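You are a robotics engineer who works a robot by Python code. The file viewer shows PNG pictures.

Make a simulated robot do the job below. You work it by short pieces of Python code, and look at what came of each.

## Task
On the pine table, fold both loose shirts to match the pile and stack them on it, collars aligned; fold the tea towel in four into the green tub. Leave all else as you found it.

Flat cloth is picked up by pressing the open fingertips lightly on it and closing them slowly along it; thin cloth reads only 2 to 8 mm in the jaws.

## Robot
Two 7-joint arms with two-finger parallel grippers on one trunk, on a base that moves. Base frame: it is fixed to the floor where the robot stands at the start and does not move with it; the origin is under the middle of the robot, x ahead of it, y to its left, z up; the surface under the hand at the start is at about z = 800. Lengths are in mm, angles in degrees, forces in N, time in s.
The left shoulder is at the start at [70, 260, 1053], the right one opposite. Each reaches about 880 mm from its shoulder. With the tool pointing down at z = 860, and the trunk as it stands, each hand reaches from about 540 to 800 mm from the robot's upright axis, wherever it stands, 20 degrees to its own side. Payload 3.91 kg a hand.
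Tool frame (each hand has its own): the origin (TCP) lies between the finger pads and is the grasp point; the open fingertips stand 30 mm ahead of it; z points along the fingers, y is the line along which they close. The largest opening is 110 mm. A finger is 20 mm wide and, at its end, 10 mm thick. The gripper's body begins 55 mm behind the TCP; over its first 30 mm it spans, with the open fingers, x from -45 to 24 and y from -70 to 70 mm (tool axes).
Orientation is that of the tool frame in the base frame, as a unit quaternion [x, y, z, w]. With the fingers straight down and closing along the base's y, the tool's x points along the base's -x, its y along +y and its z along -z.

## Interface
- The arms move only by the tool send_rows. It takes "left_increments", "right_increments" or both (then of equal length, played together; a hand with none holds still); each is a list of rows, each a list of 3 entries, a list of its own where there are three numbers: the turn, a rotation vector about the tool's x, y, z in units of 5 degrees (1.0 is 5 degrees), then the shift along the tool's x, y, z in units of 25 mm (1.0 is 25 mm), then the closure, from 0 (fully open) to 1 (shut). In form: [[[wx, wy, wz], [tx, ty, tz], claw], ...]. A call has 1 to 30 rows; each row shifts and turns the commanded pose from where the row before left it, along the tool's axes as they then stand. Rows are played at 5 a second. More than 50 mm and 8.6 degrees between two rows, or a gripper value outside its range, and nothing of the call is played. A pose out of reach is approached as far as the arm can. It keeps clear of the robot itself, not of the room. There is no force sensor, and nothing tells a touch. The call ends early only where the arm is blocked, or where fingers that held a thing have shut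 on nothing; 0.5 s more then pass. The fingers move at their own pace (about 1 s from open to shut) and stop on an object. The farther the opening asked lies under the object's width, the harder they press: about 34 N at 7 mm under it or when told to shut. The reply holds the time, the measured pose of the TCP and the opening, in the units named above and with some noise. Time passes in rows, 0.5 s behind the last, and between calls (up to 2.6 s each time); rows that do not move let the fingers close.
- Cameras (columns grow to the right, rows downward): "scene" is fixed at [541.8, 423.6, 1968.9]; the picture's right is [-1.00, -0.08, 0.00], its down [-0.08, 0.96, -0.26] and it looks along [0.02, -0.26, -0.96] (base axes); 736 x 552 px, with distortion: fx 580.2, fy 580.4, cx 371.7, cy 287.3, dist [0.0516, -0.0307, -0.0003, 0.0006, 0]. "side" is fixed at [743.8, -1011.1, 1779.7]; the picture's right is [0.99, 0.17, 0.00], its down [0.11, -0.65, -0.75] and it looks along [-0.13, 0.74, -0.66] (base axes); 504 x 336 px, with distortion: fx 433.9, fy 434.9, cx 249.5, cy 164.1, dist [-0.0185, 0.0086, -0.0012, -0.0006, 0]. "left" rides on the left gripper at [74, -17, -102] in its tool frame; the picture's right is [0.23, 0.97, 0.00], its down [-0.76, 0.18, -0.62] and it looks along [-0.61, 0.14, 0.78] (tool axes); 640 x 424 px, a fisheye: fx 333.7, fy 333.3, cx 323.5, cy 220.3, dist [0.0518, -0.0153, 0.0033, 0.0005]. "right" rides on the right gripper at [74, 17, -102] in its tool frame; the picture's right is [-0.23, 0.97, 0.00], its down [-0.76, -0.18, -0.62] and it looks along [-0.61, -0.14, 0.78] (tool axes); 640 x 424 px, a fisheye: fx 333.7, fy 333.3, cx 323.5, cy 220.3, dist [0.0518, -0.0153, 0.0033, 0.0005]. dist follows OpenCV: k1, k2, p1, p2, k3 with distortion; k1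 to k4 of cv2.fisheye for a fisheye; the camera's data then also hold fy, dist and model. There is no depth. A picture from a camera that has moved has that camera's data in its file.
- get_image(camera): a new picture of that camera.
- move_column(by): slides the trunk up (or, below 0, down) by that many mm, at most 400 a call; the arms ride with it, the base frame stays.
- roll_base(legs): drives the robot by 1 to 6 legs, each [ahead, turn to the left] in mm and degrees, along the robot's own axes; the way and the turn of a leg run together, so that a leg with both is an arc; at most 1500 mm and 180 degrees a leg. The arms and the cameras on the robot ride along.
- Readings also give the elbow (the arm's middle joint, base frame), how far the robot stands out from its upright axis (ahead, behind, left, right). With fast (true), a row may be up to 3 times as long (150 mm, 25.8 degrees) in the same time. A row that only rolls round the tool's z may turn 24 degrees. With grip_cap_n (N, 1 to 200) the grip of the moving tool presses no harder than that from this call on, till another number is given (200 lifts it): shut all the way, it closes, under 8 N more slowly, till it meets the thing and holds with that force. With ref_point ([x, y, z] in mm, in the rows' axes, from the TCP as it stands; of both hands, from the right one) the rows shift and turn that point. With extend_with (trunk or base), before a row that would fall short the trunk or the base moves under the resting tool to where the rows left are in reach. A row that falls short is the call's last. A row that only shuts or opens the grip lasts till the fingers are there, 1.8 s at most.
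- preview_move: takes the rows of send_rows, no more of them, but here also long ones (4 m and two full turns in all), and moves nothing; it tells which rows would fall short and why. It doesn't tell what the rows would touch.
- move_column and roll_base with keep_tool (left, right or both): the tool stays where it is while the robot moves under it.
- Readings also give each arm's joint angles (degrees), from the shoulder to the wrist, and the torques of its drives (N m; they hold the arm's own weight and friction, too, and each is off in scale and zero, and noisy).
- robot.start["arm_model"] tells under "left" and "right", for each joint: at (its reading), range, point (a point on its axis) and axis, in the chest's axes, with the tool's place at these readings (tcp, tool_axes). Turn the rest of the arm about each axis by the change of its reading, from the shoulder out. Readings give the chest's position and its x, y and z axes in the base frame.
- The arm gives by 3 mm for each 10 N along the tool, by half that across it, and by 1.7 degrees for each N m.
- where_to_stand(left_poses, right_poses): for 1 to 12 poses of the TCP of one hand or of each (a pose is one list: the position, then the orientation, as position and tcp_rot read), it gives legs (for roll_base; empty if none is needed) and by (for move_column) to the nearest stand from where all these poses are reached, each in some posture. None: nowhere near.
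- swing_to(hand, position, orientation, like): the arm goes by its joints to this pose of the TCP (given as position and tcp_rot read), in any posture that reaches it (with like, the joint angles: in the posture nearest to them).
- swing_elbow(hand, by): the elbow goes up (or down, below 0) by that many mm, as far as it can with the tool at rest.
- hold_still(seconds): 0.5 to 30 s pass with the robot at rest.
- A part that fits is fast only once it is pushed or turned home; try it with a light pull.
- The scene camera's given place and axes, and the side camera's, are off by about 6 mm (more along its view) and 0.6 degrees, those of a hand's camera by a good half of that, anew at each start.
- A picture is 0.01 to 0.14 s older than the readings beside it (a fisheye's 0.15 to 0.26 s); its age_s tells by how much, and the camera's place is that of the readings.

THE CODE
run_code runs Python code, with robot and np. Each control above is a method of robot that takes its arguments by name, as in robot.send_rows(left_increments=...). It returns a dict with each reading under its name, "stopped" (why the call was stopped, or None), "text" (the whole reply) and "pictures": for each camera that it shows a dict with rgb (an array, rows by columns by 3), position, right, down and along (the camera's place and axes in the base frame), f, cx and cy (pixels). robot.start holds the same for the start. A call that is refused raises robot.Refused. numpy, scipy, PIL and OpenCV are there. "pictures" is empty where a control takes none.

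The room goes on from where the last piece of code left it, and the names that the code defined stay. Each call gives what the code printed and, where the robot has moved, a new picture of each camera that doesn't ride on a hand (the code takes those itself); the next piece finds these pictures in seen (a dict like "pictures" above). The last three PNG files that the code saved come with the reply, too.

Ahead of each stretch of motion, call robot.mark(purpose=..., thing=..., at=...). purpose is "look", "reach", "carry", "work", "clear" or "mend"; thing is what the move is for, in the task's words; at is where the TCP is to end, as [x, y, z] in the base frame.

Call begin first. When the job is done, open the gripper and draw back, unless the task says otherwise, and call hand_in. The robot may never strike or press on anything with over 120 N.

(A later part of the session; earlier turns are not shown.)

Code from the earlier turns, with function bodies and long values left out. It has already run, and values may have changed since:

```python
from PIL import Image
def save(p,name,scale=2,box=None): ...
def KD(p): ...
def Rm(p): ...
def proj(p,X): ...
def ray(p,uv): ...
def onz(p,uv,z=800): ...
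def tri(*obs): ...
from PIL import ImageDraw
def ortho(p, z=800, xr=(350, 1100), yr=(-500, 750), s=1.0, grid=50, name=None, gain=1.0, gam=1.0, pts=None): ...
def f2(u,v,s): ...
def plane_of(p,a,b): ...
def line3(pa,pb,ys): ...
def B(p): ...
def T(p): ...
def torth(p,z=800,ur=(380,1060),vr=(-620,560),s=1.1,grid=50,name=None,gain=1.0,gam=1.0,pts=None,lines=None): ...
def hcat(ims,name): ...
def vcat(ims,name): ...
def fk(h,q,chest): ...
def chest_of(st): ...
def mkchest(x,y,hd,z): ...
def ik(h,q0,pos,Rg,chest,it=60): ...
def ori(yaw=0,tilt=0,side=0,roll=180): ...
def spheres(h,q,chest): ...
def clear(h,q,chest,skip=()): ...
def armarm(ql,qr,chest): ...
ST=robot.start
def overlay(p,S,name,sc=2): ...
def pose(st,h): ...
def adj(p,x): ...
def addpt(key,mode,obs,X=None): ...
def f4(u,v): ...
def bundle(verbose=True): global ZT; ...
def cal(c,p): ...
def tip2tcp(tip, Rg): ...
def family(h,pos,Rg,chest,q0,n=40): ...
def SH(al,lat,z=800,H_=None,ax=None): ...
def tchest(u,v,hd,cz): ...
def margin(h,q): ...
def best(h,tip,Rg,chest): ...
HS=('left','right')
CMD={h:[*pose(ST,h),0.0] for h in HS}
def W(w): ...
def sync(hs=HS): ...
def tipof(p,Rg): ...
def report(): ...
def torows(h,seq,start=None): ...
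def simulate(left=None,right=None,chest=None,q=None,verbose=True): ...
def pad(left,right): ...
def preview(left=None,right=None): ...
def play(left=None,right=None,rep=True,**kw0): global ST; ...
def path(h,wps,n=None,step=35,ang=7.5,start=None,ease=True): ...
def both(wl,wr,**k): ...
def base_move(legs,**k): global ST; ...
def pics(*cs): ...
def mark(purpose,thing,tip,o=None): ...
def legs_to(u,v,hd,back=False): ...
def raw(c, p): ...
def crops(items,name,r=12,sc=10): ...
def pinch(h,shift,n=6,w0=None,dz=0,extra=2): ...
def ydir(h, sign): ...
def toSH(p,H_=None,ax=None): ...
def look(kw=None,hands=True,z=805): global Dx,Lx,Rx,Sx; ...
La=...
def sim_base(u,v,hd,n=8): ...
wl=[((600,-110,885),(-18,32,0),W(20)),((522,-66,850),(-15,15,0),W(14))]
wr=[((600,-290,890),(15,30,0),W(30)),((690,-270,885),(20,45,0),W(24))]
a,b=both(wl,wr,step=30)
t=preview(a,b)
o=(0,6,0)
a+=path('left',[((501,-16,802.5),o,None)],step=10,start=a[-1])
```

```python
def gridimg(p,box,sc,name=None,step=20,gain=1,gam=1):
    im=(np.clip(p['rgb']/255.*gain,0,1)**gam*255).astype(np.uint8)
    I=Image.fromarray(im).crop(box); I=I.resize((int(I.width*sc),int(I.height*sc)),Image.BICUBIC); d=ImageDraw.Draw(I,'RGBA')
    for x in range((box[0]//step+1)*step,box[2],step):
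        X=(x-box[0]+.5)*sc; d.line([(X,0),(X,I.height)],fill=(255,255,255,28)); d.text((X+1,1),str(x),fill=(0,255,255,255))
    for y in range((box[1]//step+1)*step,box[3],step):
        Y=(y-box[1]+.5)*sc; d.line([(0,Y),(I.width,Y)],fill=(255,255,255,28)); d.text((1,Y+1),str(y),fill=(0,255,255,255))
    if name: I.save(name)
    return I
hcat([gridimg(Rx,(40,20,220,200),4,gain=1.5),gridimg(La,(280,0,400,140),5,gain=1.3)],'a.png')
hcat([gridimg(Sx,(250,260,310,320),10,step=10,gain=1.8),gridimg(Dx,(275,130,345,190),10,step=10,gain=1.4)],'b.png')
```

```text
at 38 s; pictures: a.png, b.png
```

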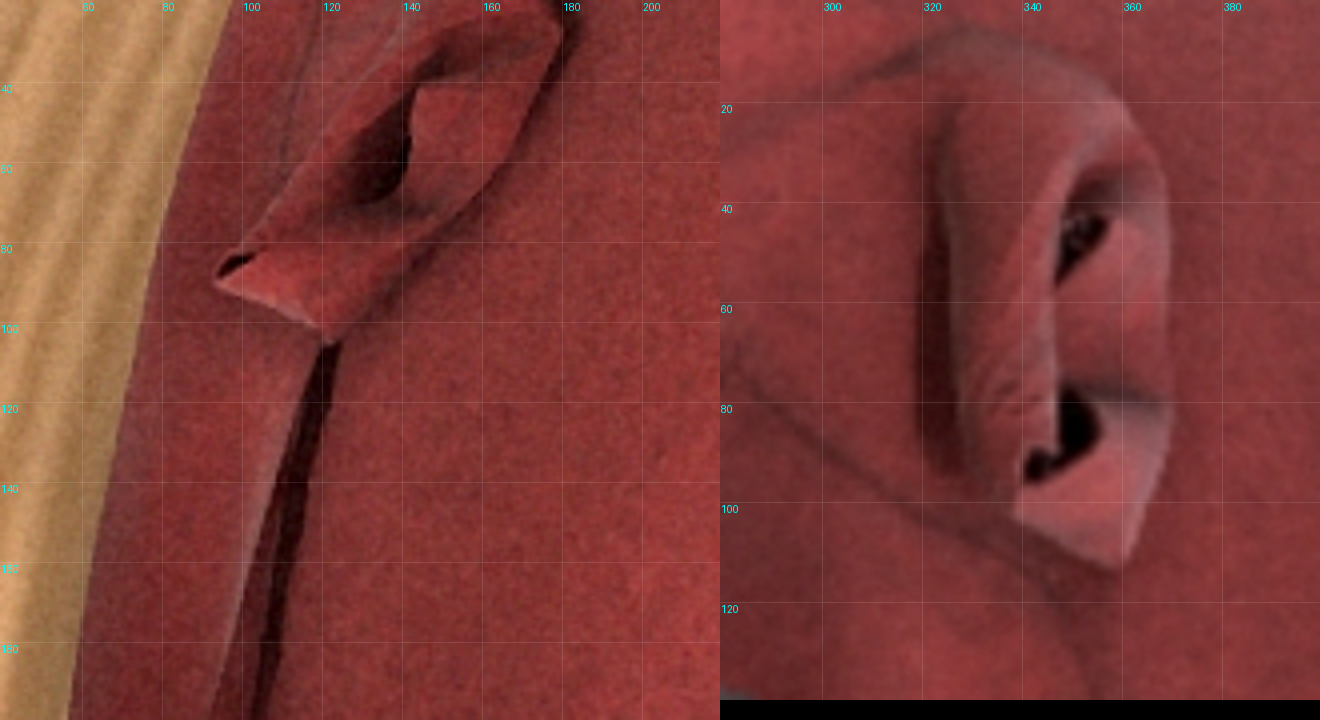

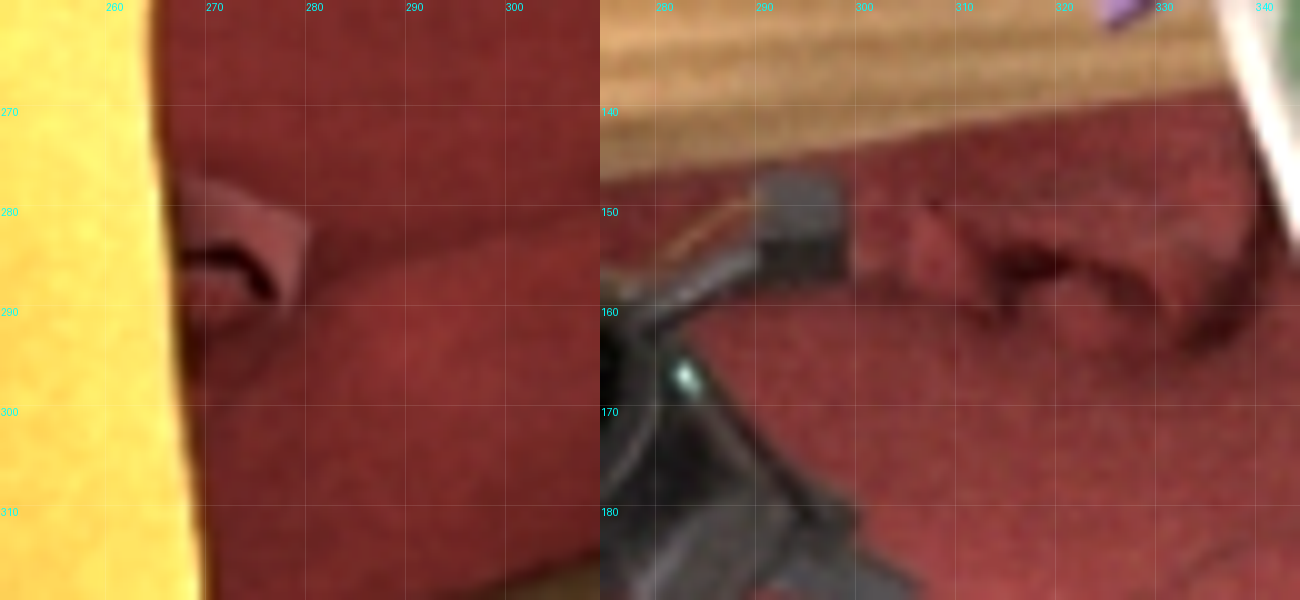

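```python
def trT(*o):
    X,e=tri(*o); return np.round(T(X),1),e
print('corner',trT((Rx,(93,89)),(Sx,(278,290)),(Dx,(306,149))))
print('base near',trT((Rx,(122,106)),(Sx,(280.5,282))))
print('dent',trT((Rx,(144,41)),(La,(357,43))))
for uvL,uvR in(((325,60),(118,58)),((325,30),(132,40)),((330,8),(150,15)),((346,60),(128,58)),((368,50),(168,50))):
    print(uvL,trT((La,uvL),(Rx,uvR)))
hcat([torth(La,z,(730,900),(-120,40),2.6,grid=20,gain=1.3) for z in(810,825,840)],'a.png')
hcat([torth(Rx,z,(730,900),(-120,40),2.6,grid=20,gain=1.5) for z in(810,825,840)],'b.png')
```

```text
corner (array([754.8, -34.3, 839.5]), [1.1, 1.2, 2.3])
base near (array([749.6, -56.3, 816.9]), [1.9, 1.9])
dent (array([808.6, -67.6, 827.7]), [0.7, 0.7])
(325, 60) (array([793.4, -38.7, 826.5]), [0.6, 0.6])
(325, 30) (array([819.2, -43.5, 824.7]), [3.7, 3.7])
(330, 8) (array([847.7, -52.8, 822.4]), [2.2, 2.2])
(346, 60) (array([791.4, -55. , 828.1]), [0.4, 0.4])
(368, 50) (array([810.9, -83. , 809.6]), [1.7, 1.7])
at 38 s; pictures: a.png, b.png
```

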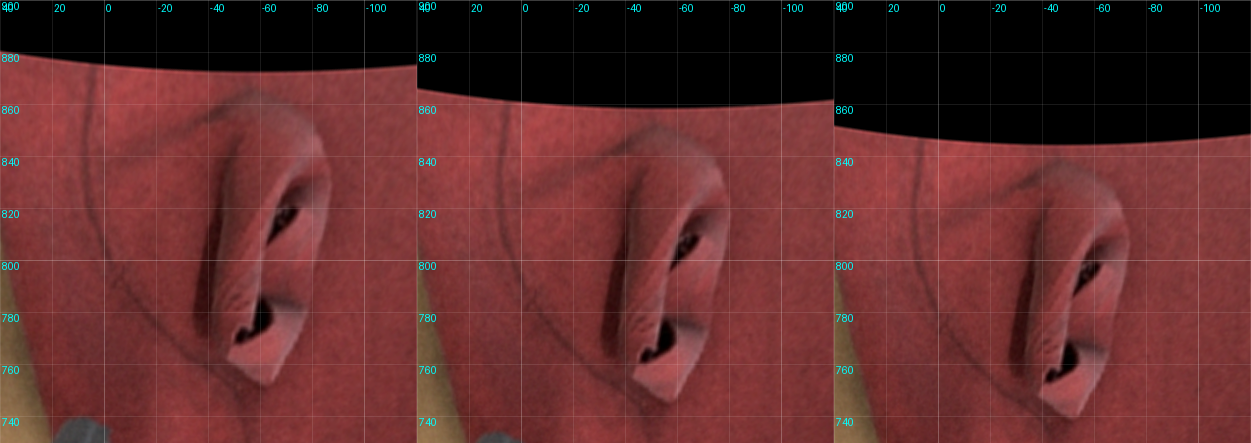

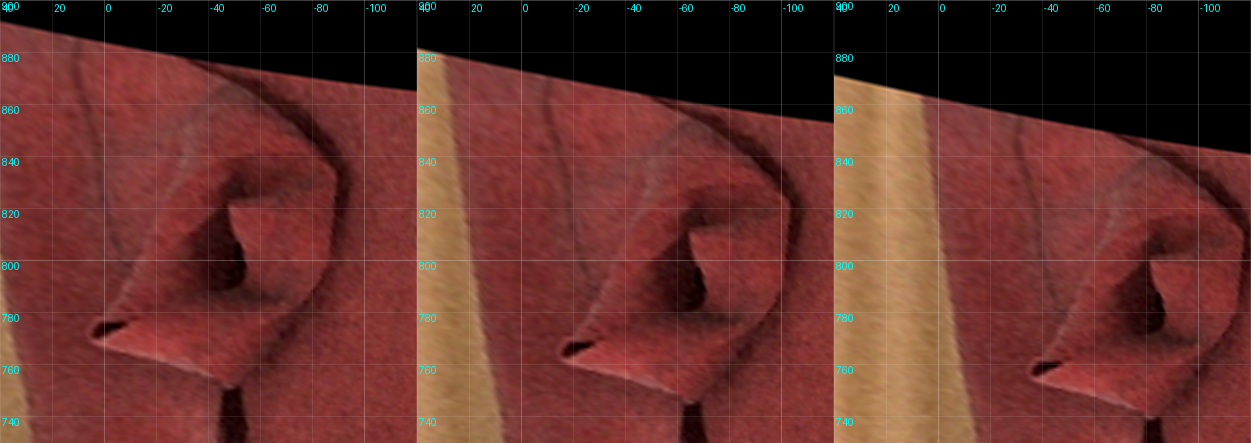

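```python
o=(26,45,0)
b=path('right',[((760,-130,880),(26,45,0),W(14)),((795,-25,860),o,W(14)),((796,-10,835),o,None),((796,-12,812),o,None)],step=30)
b+=path('right',[((793,-70,813),o,None)],step=10,start=b[-1])
simulate(None,b); t=preview(None,b)
```

```text
n 20 {'r.shelf': (38, 6), 'r.cloths': (30, 4), 'r.table': (49, 12), 'r.marg': (9, 11), 'aa': (40, 12)} {'left': array([ 116.,   18., -115.,  132.,  -64.,    3.,   19.]), 'right': array([ 105.,   -5., -121.,   77.,  -39.,  -17.,  -31.])}
preview: every row is in reach
at 38 s; pictures: scene, side
```

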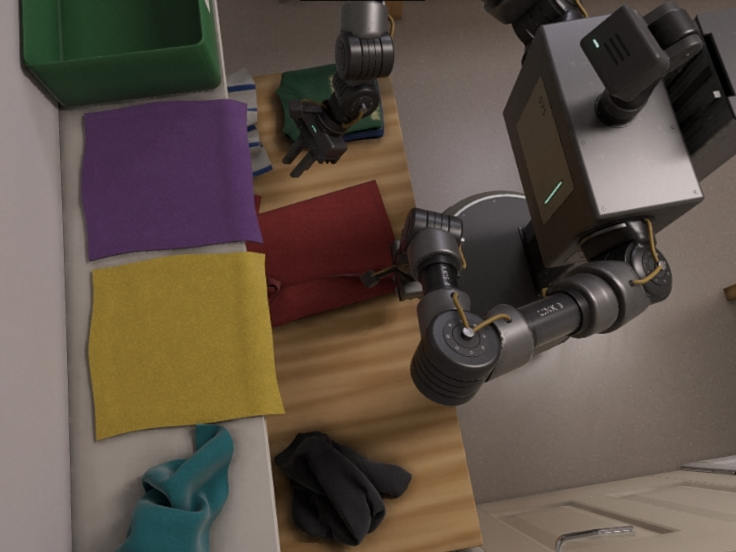

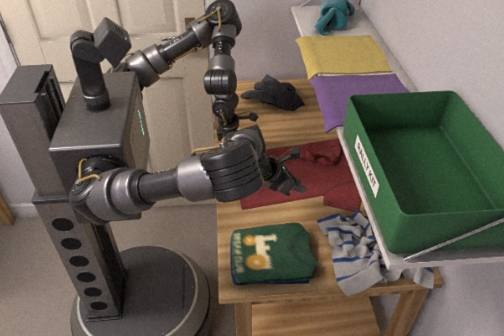

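```python
b=path('right',[((760,-130,880),(26,45,0),W(14)),((797,-20,862),o,W(14)),((800,-2,838),o,None),((800,-5,812),o,None)],step=30)
b+=path('right',[((797,-65,813),o,None)],step=10,start=b[-1])
simulate(None,b); t=preview(None,b)
if t=='every row is in reach':
    mark('mend','red shirt',(797,-65,813),o); play(None,b); look(); save(Rx,'a.png',2.2)
```

```text
n 22 {'r.shelf': (38, 6), 'r.cloths': (30, 4), 'r.table': (49, 13), 'r.marg': (8, 12), 'aa': (39, 13)} {'left': array([ 116.,   18., -115.,  132.,  -64.,    3.,   19.]), 'right': array([ 105.,   -5., -121.,   75.,  -38.,  -17.,  -31.])}
preview: every row is in reach
left tip [501.4 -16.2 804.7] err [ 0.3 -0.   2.2] w 13.5 q [ 116.   18. -115.  132.  -64.    3.   19.] {'shelf': 192, 'cloths': 162, 'tub': 358, 'wall': 434, 'table': 72}
right tip [796.2 -63.9 813.9] err [-0.9  1.2  0.9] w 12.2 q [ 103.   -4. -117.   75.  -41.  -18.  -34.] {'shelf': 69, 'cloths': 41, 'tub': 139, 'wall': 236, 'table': 51}
base [ 101.4 -167.2] 1.3 chest z 1053.0 aa 76 t 42.4 stopped None
at 42 s; pictures: scene, side, b.png, c.png, a.png
```

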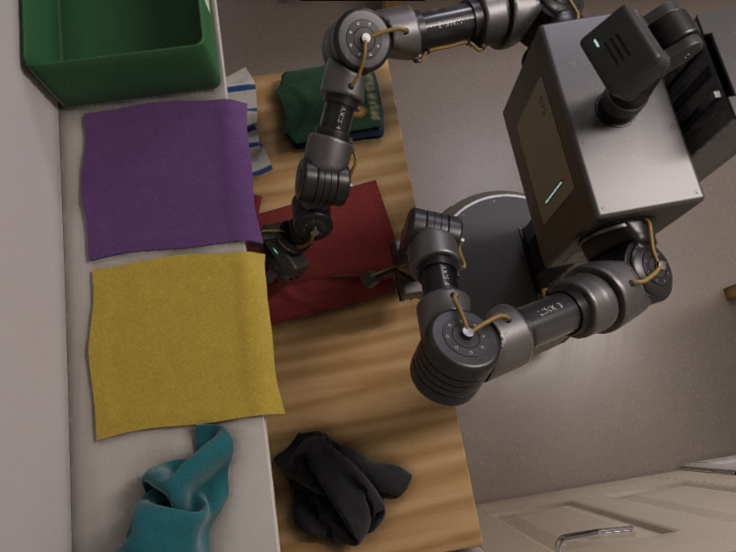

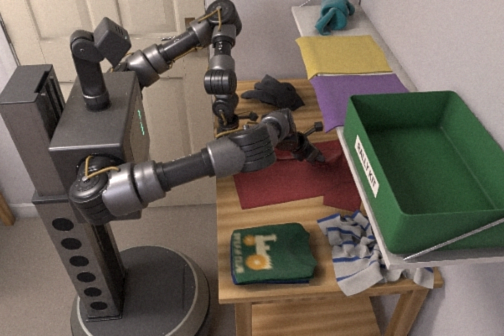

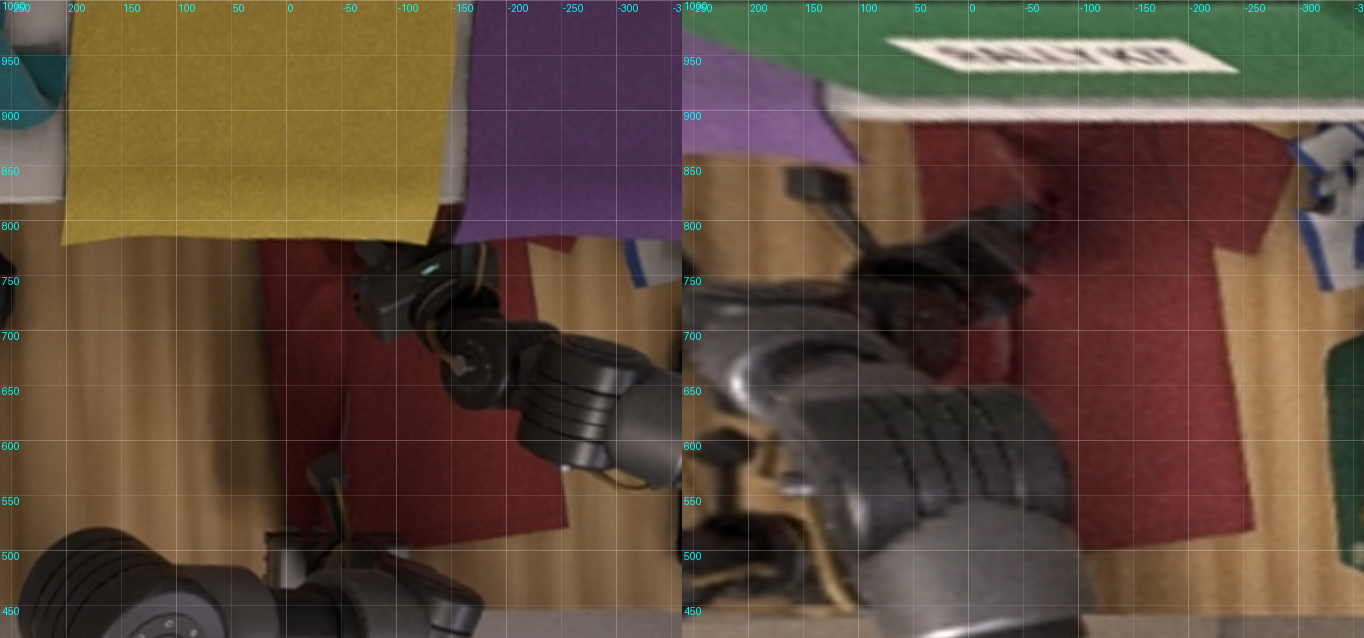

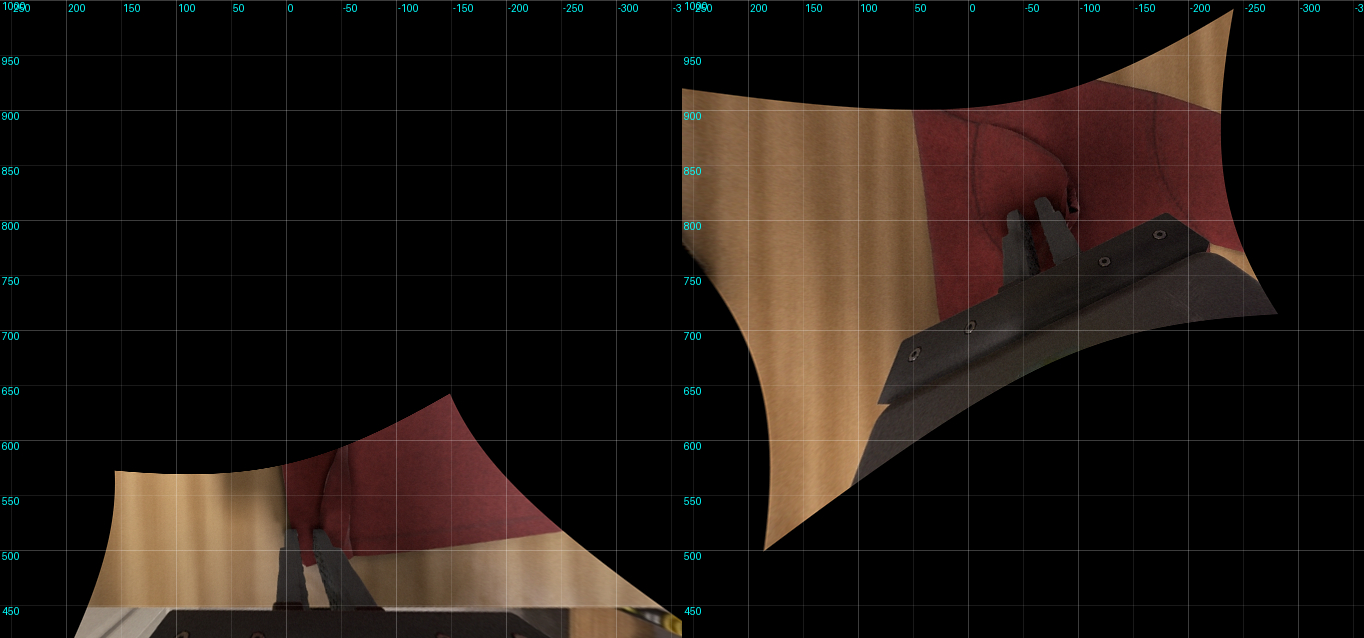

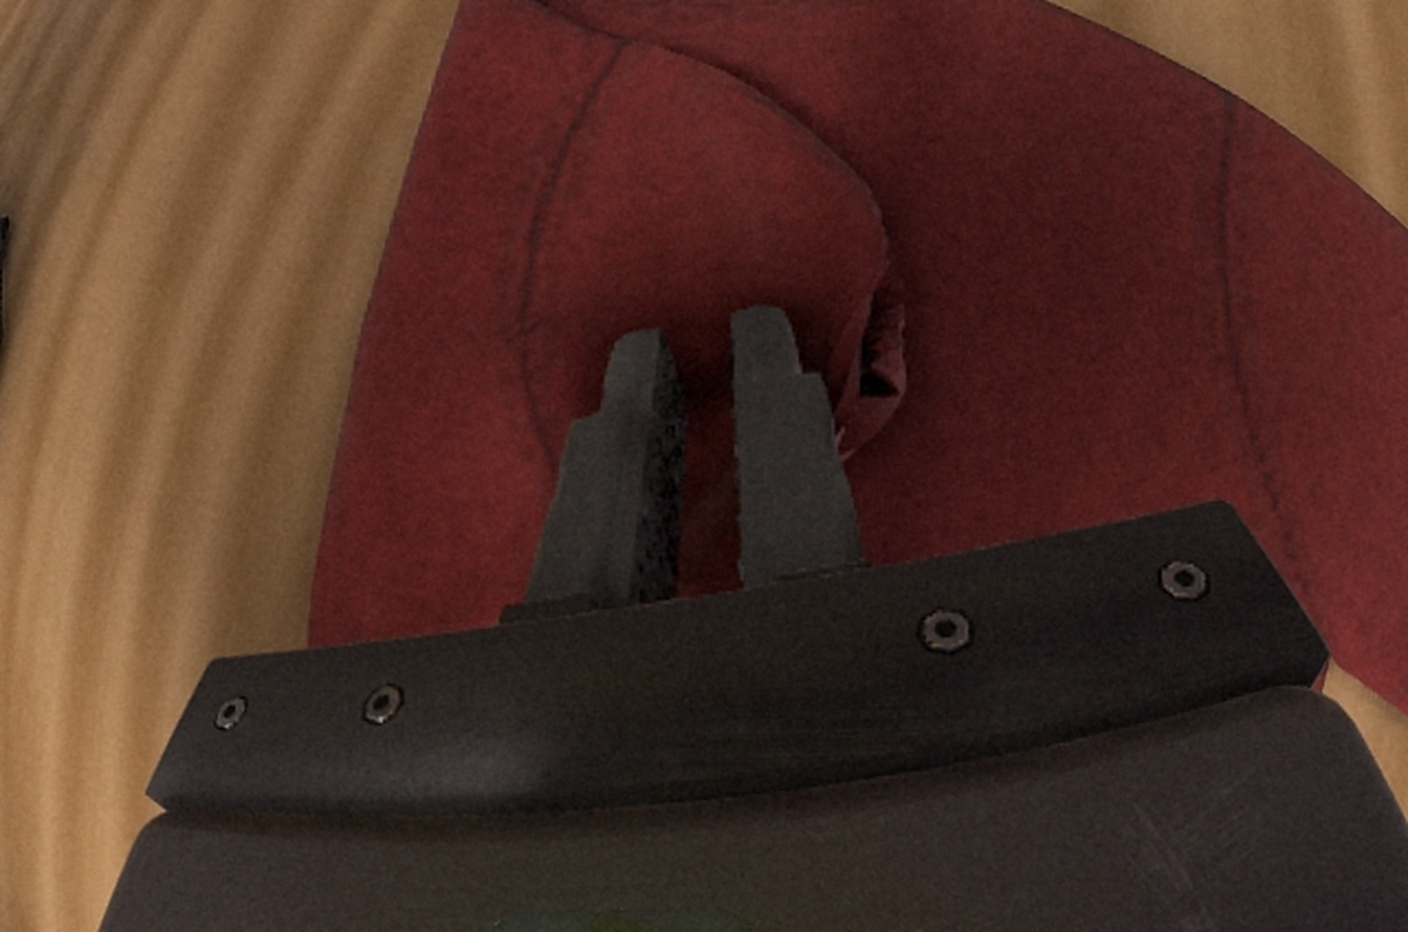

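```python
b=path('right',[((794,-92,815),o,None),((792,-115,826),o,None)],step=10,ease=False)
b+=path('right',[((795,-150,850),(24,47,0),W(20)),((810,-225,872),(22,50,0),W(22))],step=30,start=b[-1])
a=[tuple(CMD['left'])]*5
a+=path('left',[((502,-20,835),(0,8,0),W(16)),((512,-110,862),(-5,10,0),W(22)),((525,-200,855),(-5,12,0),W(22))],step=30,start=a[-1])
a,b=pad(a,b); simulate(a,b); t=preview(a,b)
if t=='every row is in reach':
    mark('reach','red shirt',(810,-225,872),(22,50)); play(a,b); look(); save(Rx,'a.png',2.2)
```

```text
n 14 {'l.marg': (11, 6), 'r.shelf': (46, 10), 'r.cloths': (33, 10), 'r.table': (50, 0), 'r.marg': (20, 0), 'aa': (43, 13)} {'left': array([ 122.,   -8., -107.,  109.,  -64.,   12.,   21.]), 'right': array([ 111.,   19., -119.,   96.,  -37.,  -24.,  -37.])}
preview: every row is in reach
left tip [ 524.9 -199.1  855.2] err [0.  0.8 0.2] w 21.3 q [ 122.   -8. -107.  109.  -64.   12.   21.] {'shelf': 172, 'cloths': 144, 'tub': 228, 'wall': 424, 'table': 121}
right tip [ 810.2 -224.2  872.1] err [0.3 0.7 0.2] w 20.3 q [ 111.   18. -120.   96.  -36.  -24.  -36.] {'shelf': 47, 'cloths': 33, 'tub': 71, 'wall': 226, 'table': 102}
base [ 101.4 -167.2] 1.3 chest z 1052.6 aa 43 t 45.7 stopped None
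at 46 s; pictures: scene, side, b.png, c.png, a.png
```

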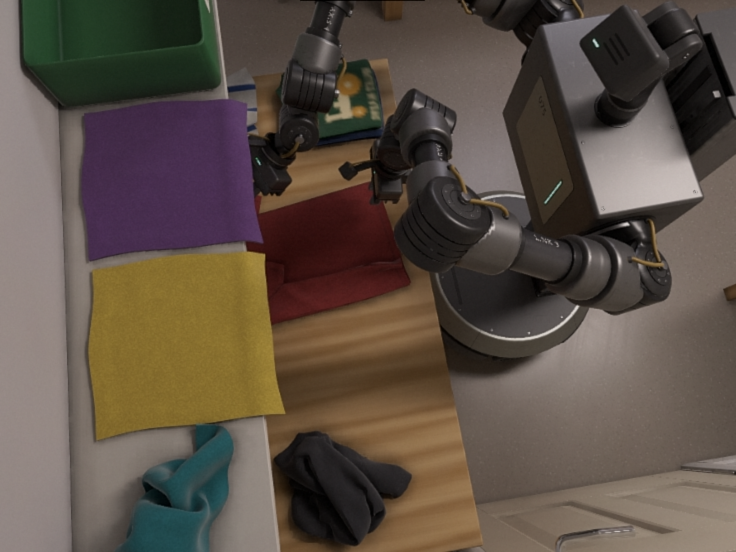

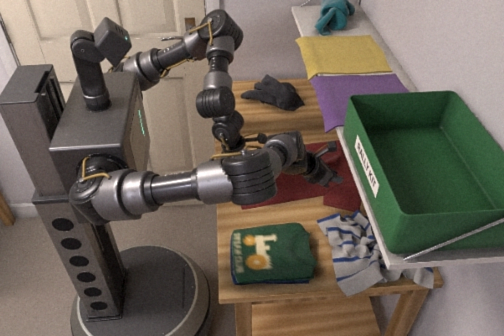

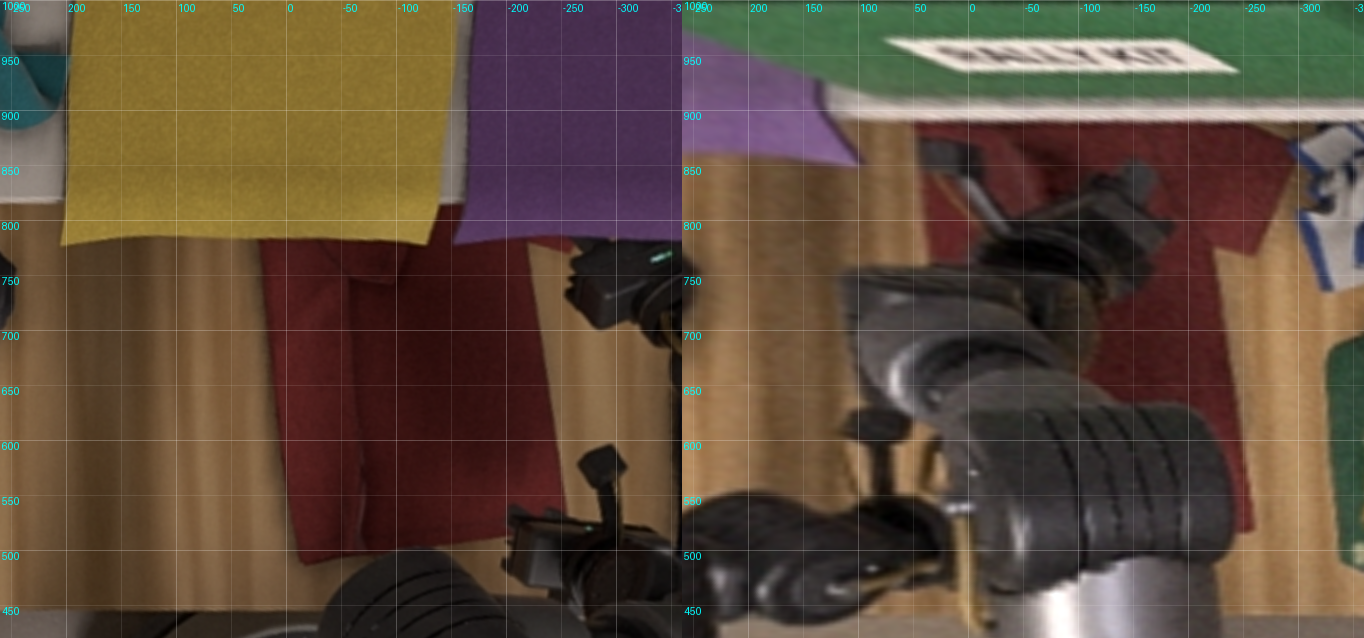

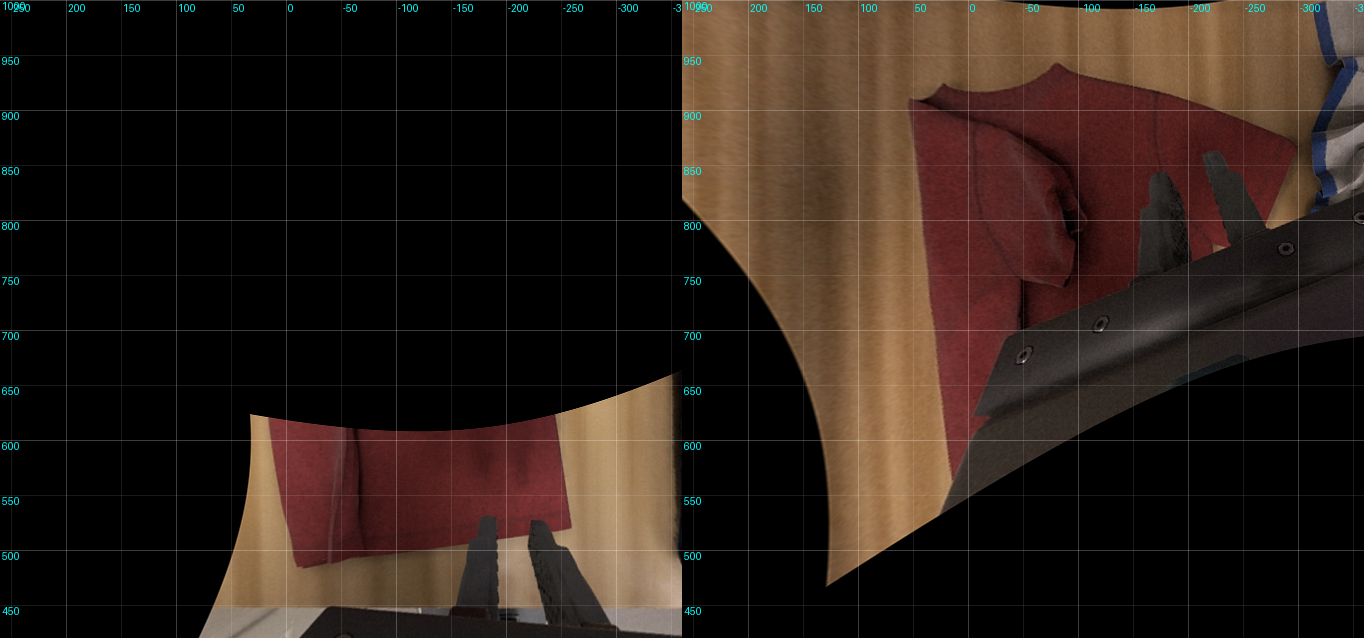

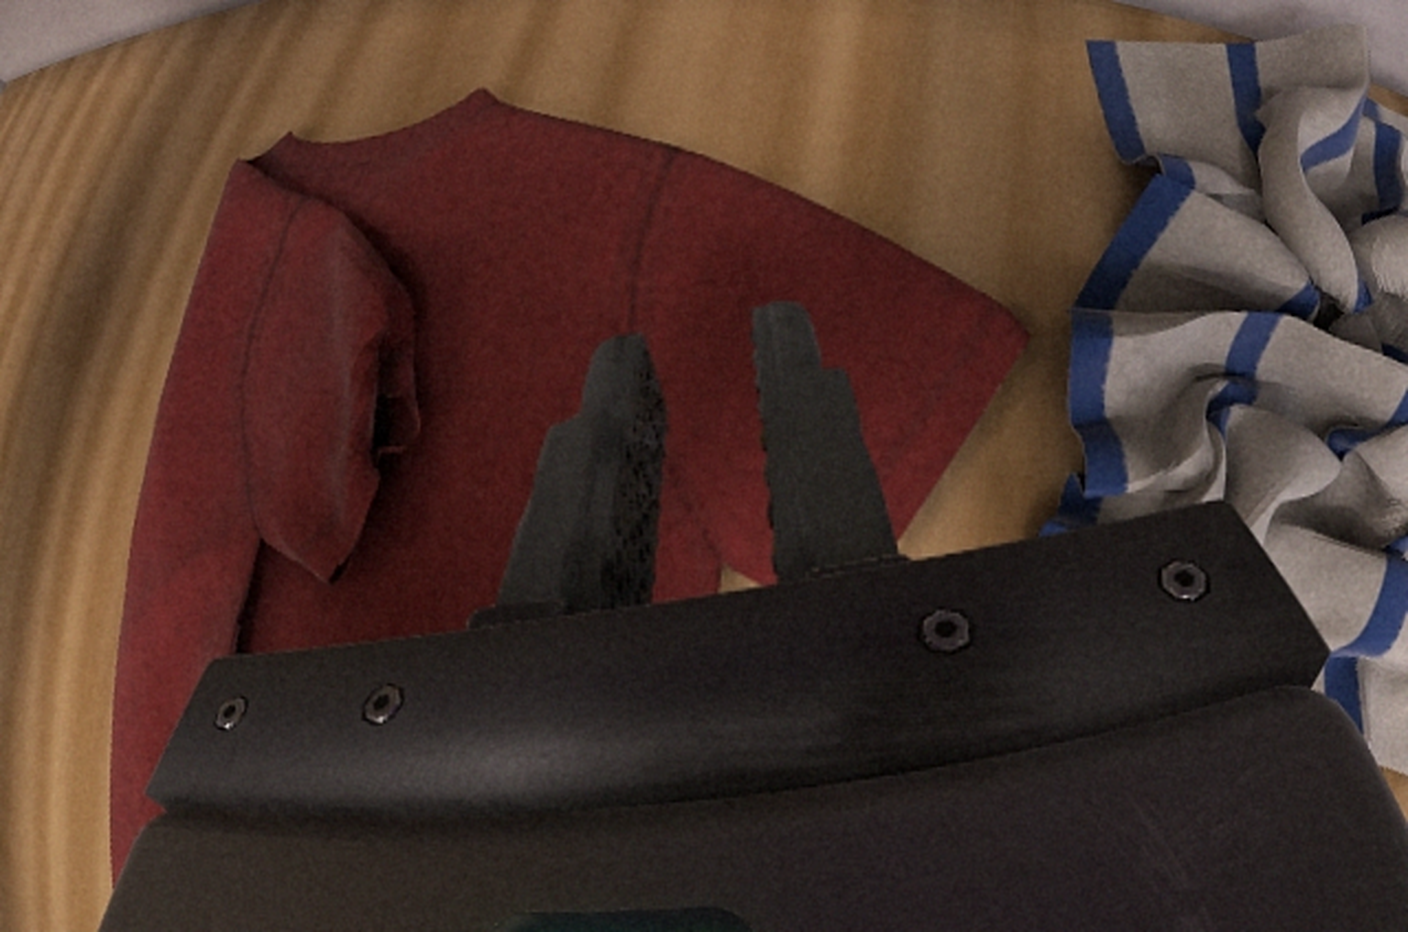

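```python
H=np.array([497.,-95]);AX=8.6
ol=(AX-6,10,0); orr=(AX+13,45,0)
a,b=both([(SH(15,-148,830),ol,W(24)),(SH(15,-150,812),ol,W(24))],[(SH(324,-228,835),(AX+13,47,0),W(24)),(SH(329,-234,812),orr,W(24))],step=25)
a+=path('left',[(SH(15,-150,800),ol,None)],n=3,start=a[-1]); b+=path('right',[(SH(329,-234,800),orr,None)],n=3,start=b[-1])
q=simulate(a,b); t=preview(a,b)
# dry run of the fold that follows
fl=[(SH(15,-130,828),(AX-6,12,0),1),(SH(15,-100,858),(AX-4,14,-8),1),(SH(15,-62,860),(AX-2,15,-18),1),(SH(15,-40,842),(AX,16,-28),1),(SH(15,-46,813),(AX,16,-35),1)]
fr=[(SH(327,-205,843),(AX+14,48,0),1),(SH(327,-150,872),(AX+17,48,0),1),(SH(327,-70,878),(AX+20,48,0),1),(SH(327,5,860),(AX+23,48,0),1),(SH(327,44,822),(AX+24,46,0),1)]
n=18; a2=path('left',fl,n=n,start=a[-1]); b2=path('right',fr,n=n,start=b[-1]); simulate(a2,b2,q=q)
```

```text
n 8 {'l.table': (66, 7), 'l.marg': (7, 4), 'r.shelf': (31, 3), 'r.cloths': (24, 1), 'r.tub': (50, 2), 'r.table': (37, 7), 'r.marg': (23, 3), 'aa': (51, 0)} {'left': array([ 115.,  -16., -111.,   98.,  -63.,   11.,   25.]), 'right': array([ 103.,   20., -124.,   82.,  -29.,  -14.,  -47.])}
preview: every row is in reach
n 18 {'l.table': (30, 17), 'l.marg': (6, 16), 'r.shelf': (28, 4), 'r.cloths': (-2, 5), 'r.tub': (40, 5), 'r.table': (47, 0), 'r.marg': (11, 17)} {'left': array([ 104.,   22., -107.,  137.,  -50.,  -31.,   29.]), 'right': array([ 101.,  -12., -119.,   60.,  -36.,   -9.,  -42.])}
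at 46 s; pictures: scene, side
```

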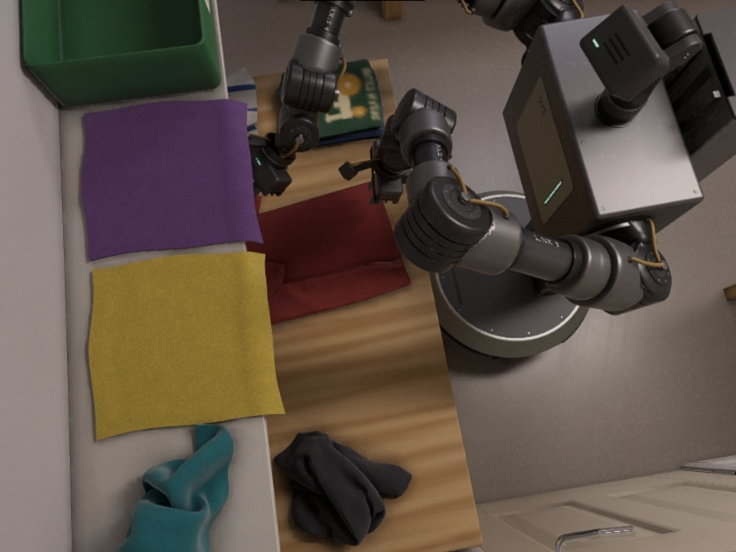

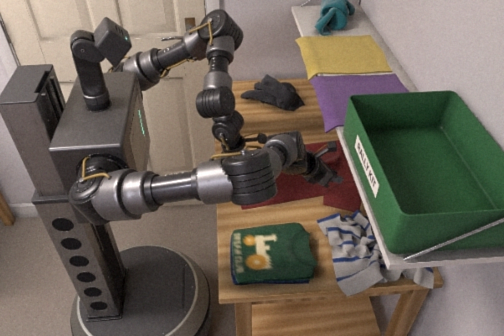

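```python
fr=[(SH(327,-205,838),(AX+14,54,0),1),(SH(327,-150,868),(AX+17,60,0),1),(SH(327,-70,876),(AX+20,60,0),1),(SH(327,5,860),(AX+23,55,0),1),(SH(327,44,822),(AX+24,47,0),1)]
b2=path('right',fr,n=n,start=b[-1]); simulate(a2,b2,q=q)
mark('reach','red shirt',SH(329,-234,800),orr); play(a,b)
mark('work','red shirt',SH(327,-225,800),orr)
play(pinch('left',ydir('left',1)*9,n=5),pinch('right',ydir('right',1)*9,n=5)); look()
```

```text
n 18 {'l.table': (30, 17), 'l.marg': (6, 16), 'r.shelf': (43, 0), 'r.cloths': (29, 11), 'r.tub': (66, 0), 'r.table': (45, 0), 'r.marg': (12, 17), 'aa': (69, 4)} {'left': array([ 104.,   22., -107.,  137.,  -50.,  -31.,   29.]), 'right': array([ 100.,  -11., -116.,   61.,  -36.,  -12.,  -44.])}
left tip [ 534.2 -241.   802.1] err [-0.1  0.2  2.1] w 23.4 q [ 115.  -16. -110.   98.  -64.   11.   25.] {'shelf': 192, 'cloths': 162, 'tub': 232, 'wall': 412, 'table': 68}
right tip [ 856.7 -276.4  802.3] err [-0.7  0.7  2.2] w 23.4 q [ 103.   20. -123.   82.  -30.  -15.  -48.] {'shelf': 42, 'cloths': 44, 'tub': 65, 'wall': 177, 'table': 39}
base [ 101.4 -167.2] 1.3 chest z 1052.6 aa 89 t 48.0 stopped None
left tip [ 534.  -232.1  802.2] err [ 0.2 -0.   2.2] w 0.0 q [ 115.  -14. -110.  100.  -64.   10.   25.] {'shelf': 190, 'cloths': 160, 'tub': 233, 'wall': 412, 'table': 68}
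right tip [ 853.6 -267.9  802.3] err [-0.5  0.9  2.2] w 0.0 q [ 104.   19. -124.   82.  -30.  -16.  -46.] {'shelf': 42, 'cloths': 38, 'tub': 66, 'wall': 179, 'table': 39}
base [ 101.4 -167.2] 1.3 chest z 1052.8 aa 86 t 49.7 stopped None
at 50 s; pictures: scene, side, a.png, b.png, c.png
```

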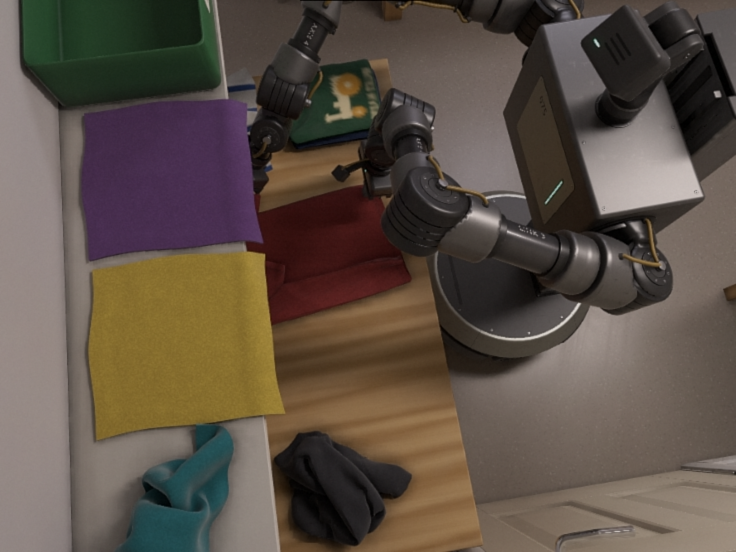

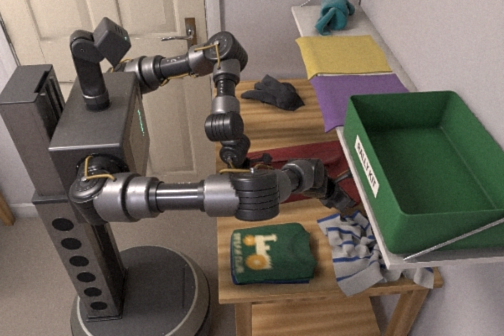

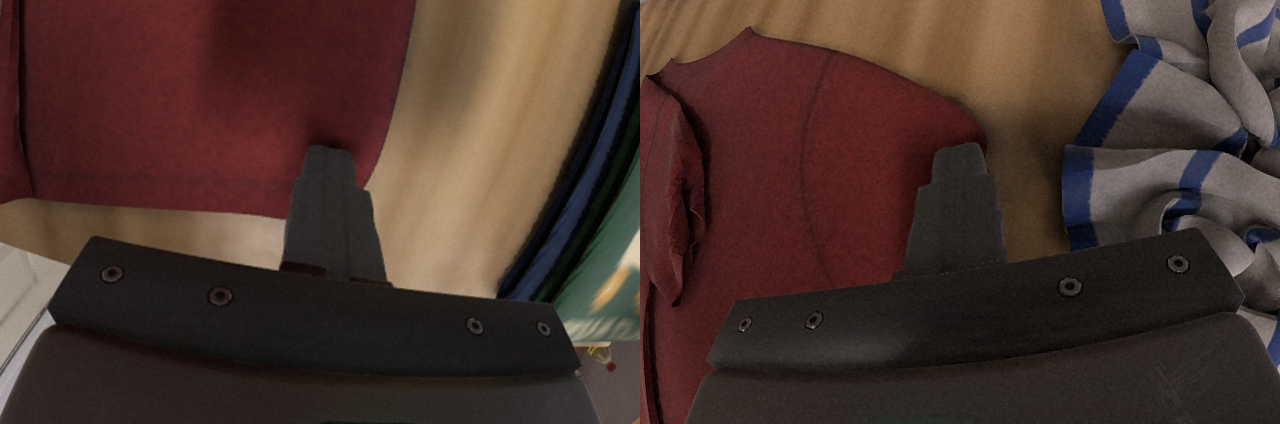

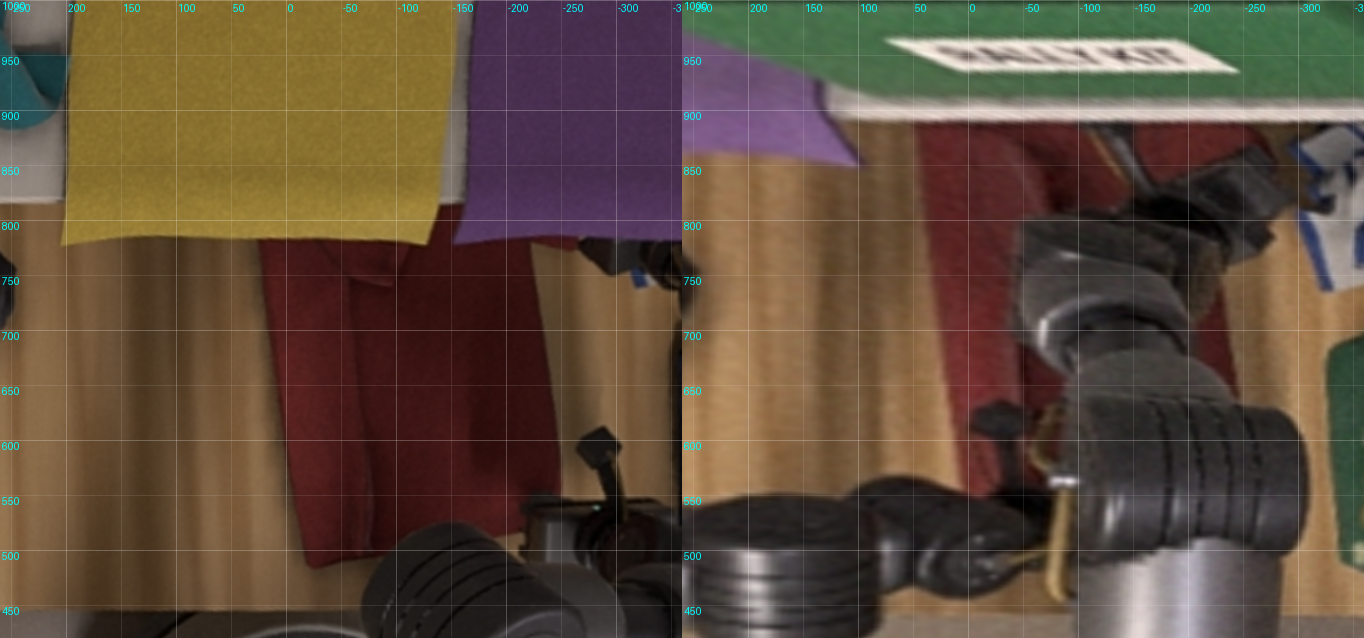

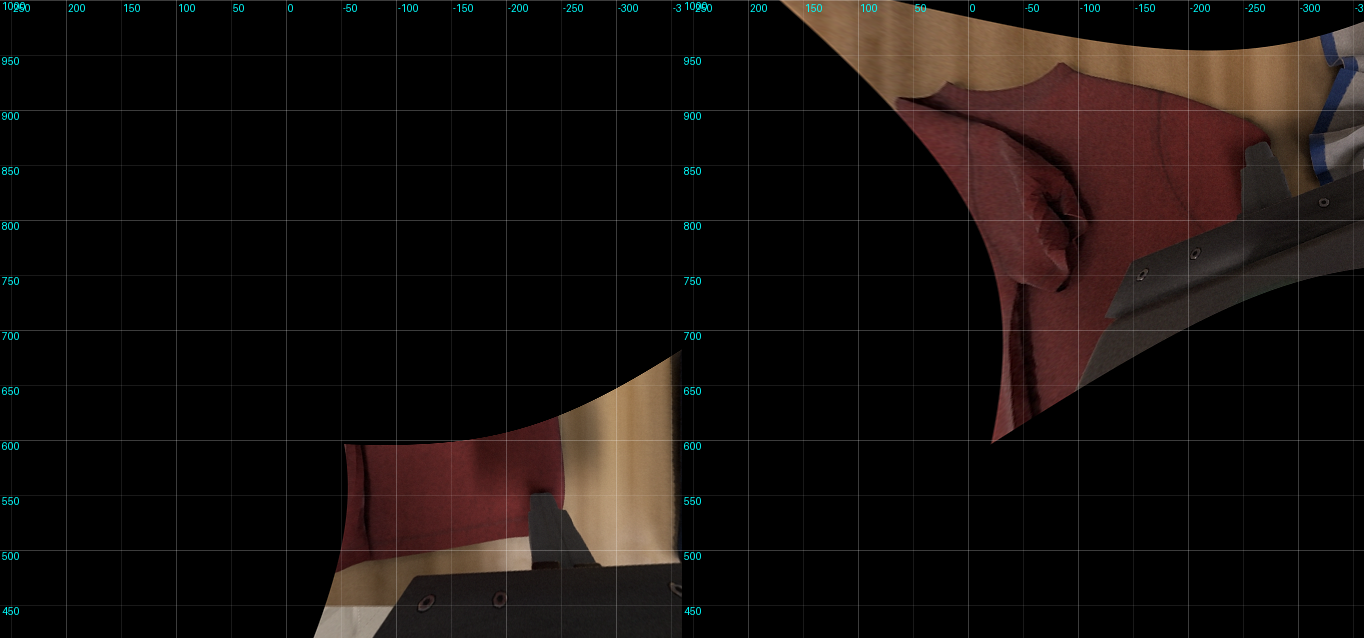

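```python
mark('mend','red shirt',SH(327,-228,822),orr)
a=path('left',[(SH(15,-141,815),ol,1.0),(SH(15,-144,822),ol,W(36))],n=4); b=path('right',[(SH(327,-225,815),orr,1.0),(SH(327,-228,822),orr,W(36))],n=4)
a+=[a[-1]];b+=[b[-1]]
play(a,b); look(dict(ur=(480,960),vr=(-340,-40),s=2.0),z=803)
```

```text
left tip [ 533.2 -234.8  822.5] err [-0.2  0.3  0.5] w 36.1 q [ 117.  -14. -109.  100.  -65.   13.   25.] {'shelf': 181, 'cloths': 156, 'tub': 226, 'wall': 413, 'table': 89}
right tip [ 854.3 -270.3  822.4] err [-0.1  1.3  0.4] w 35.9 q [ 106.   19. -123.   83.  -32.  -14.  -46.] {'shelf': 29, 'cloths': 25, 'tub': 50, 'wall': 179, 'table': 59}
base [ 101.4 -167.2] 1.3 chest z 1052.8 aa 86 t 51.2 stopped None
at 51 s; pictures: scene, side, a.png, b.png, c.png
```

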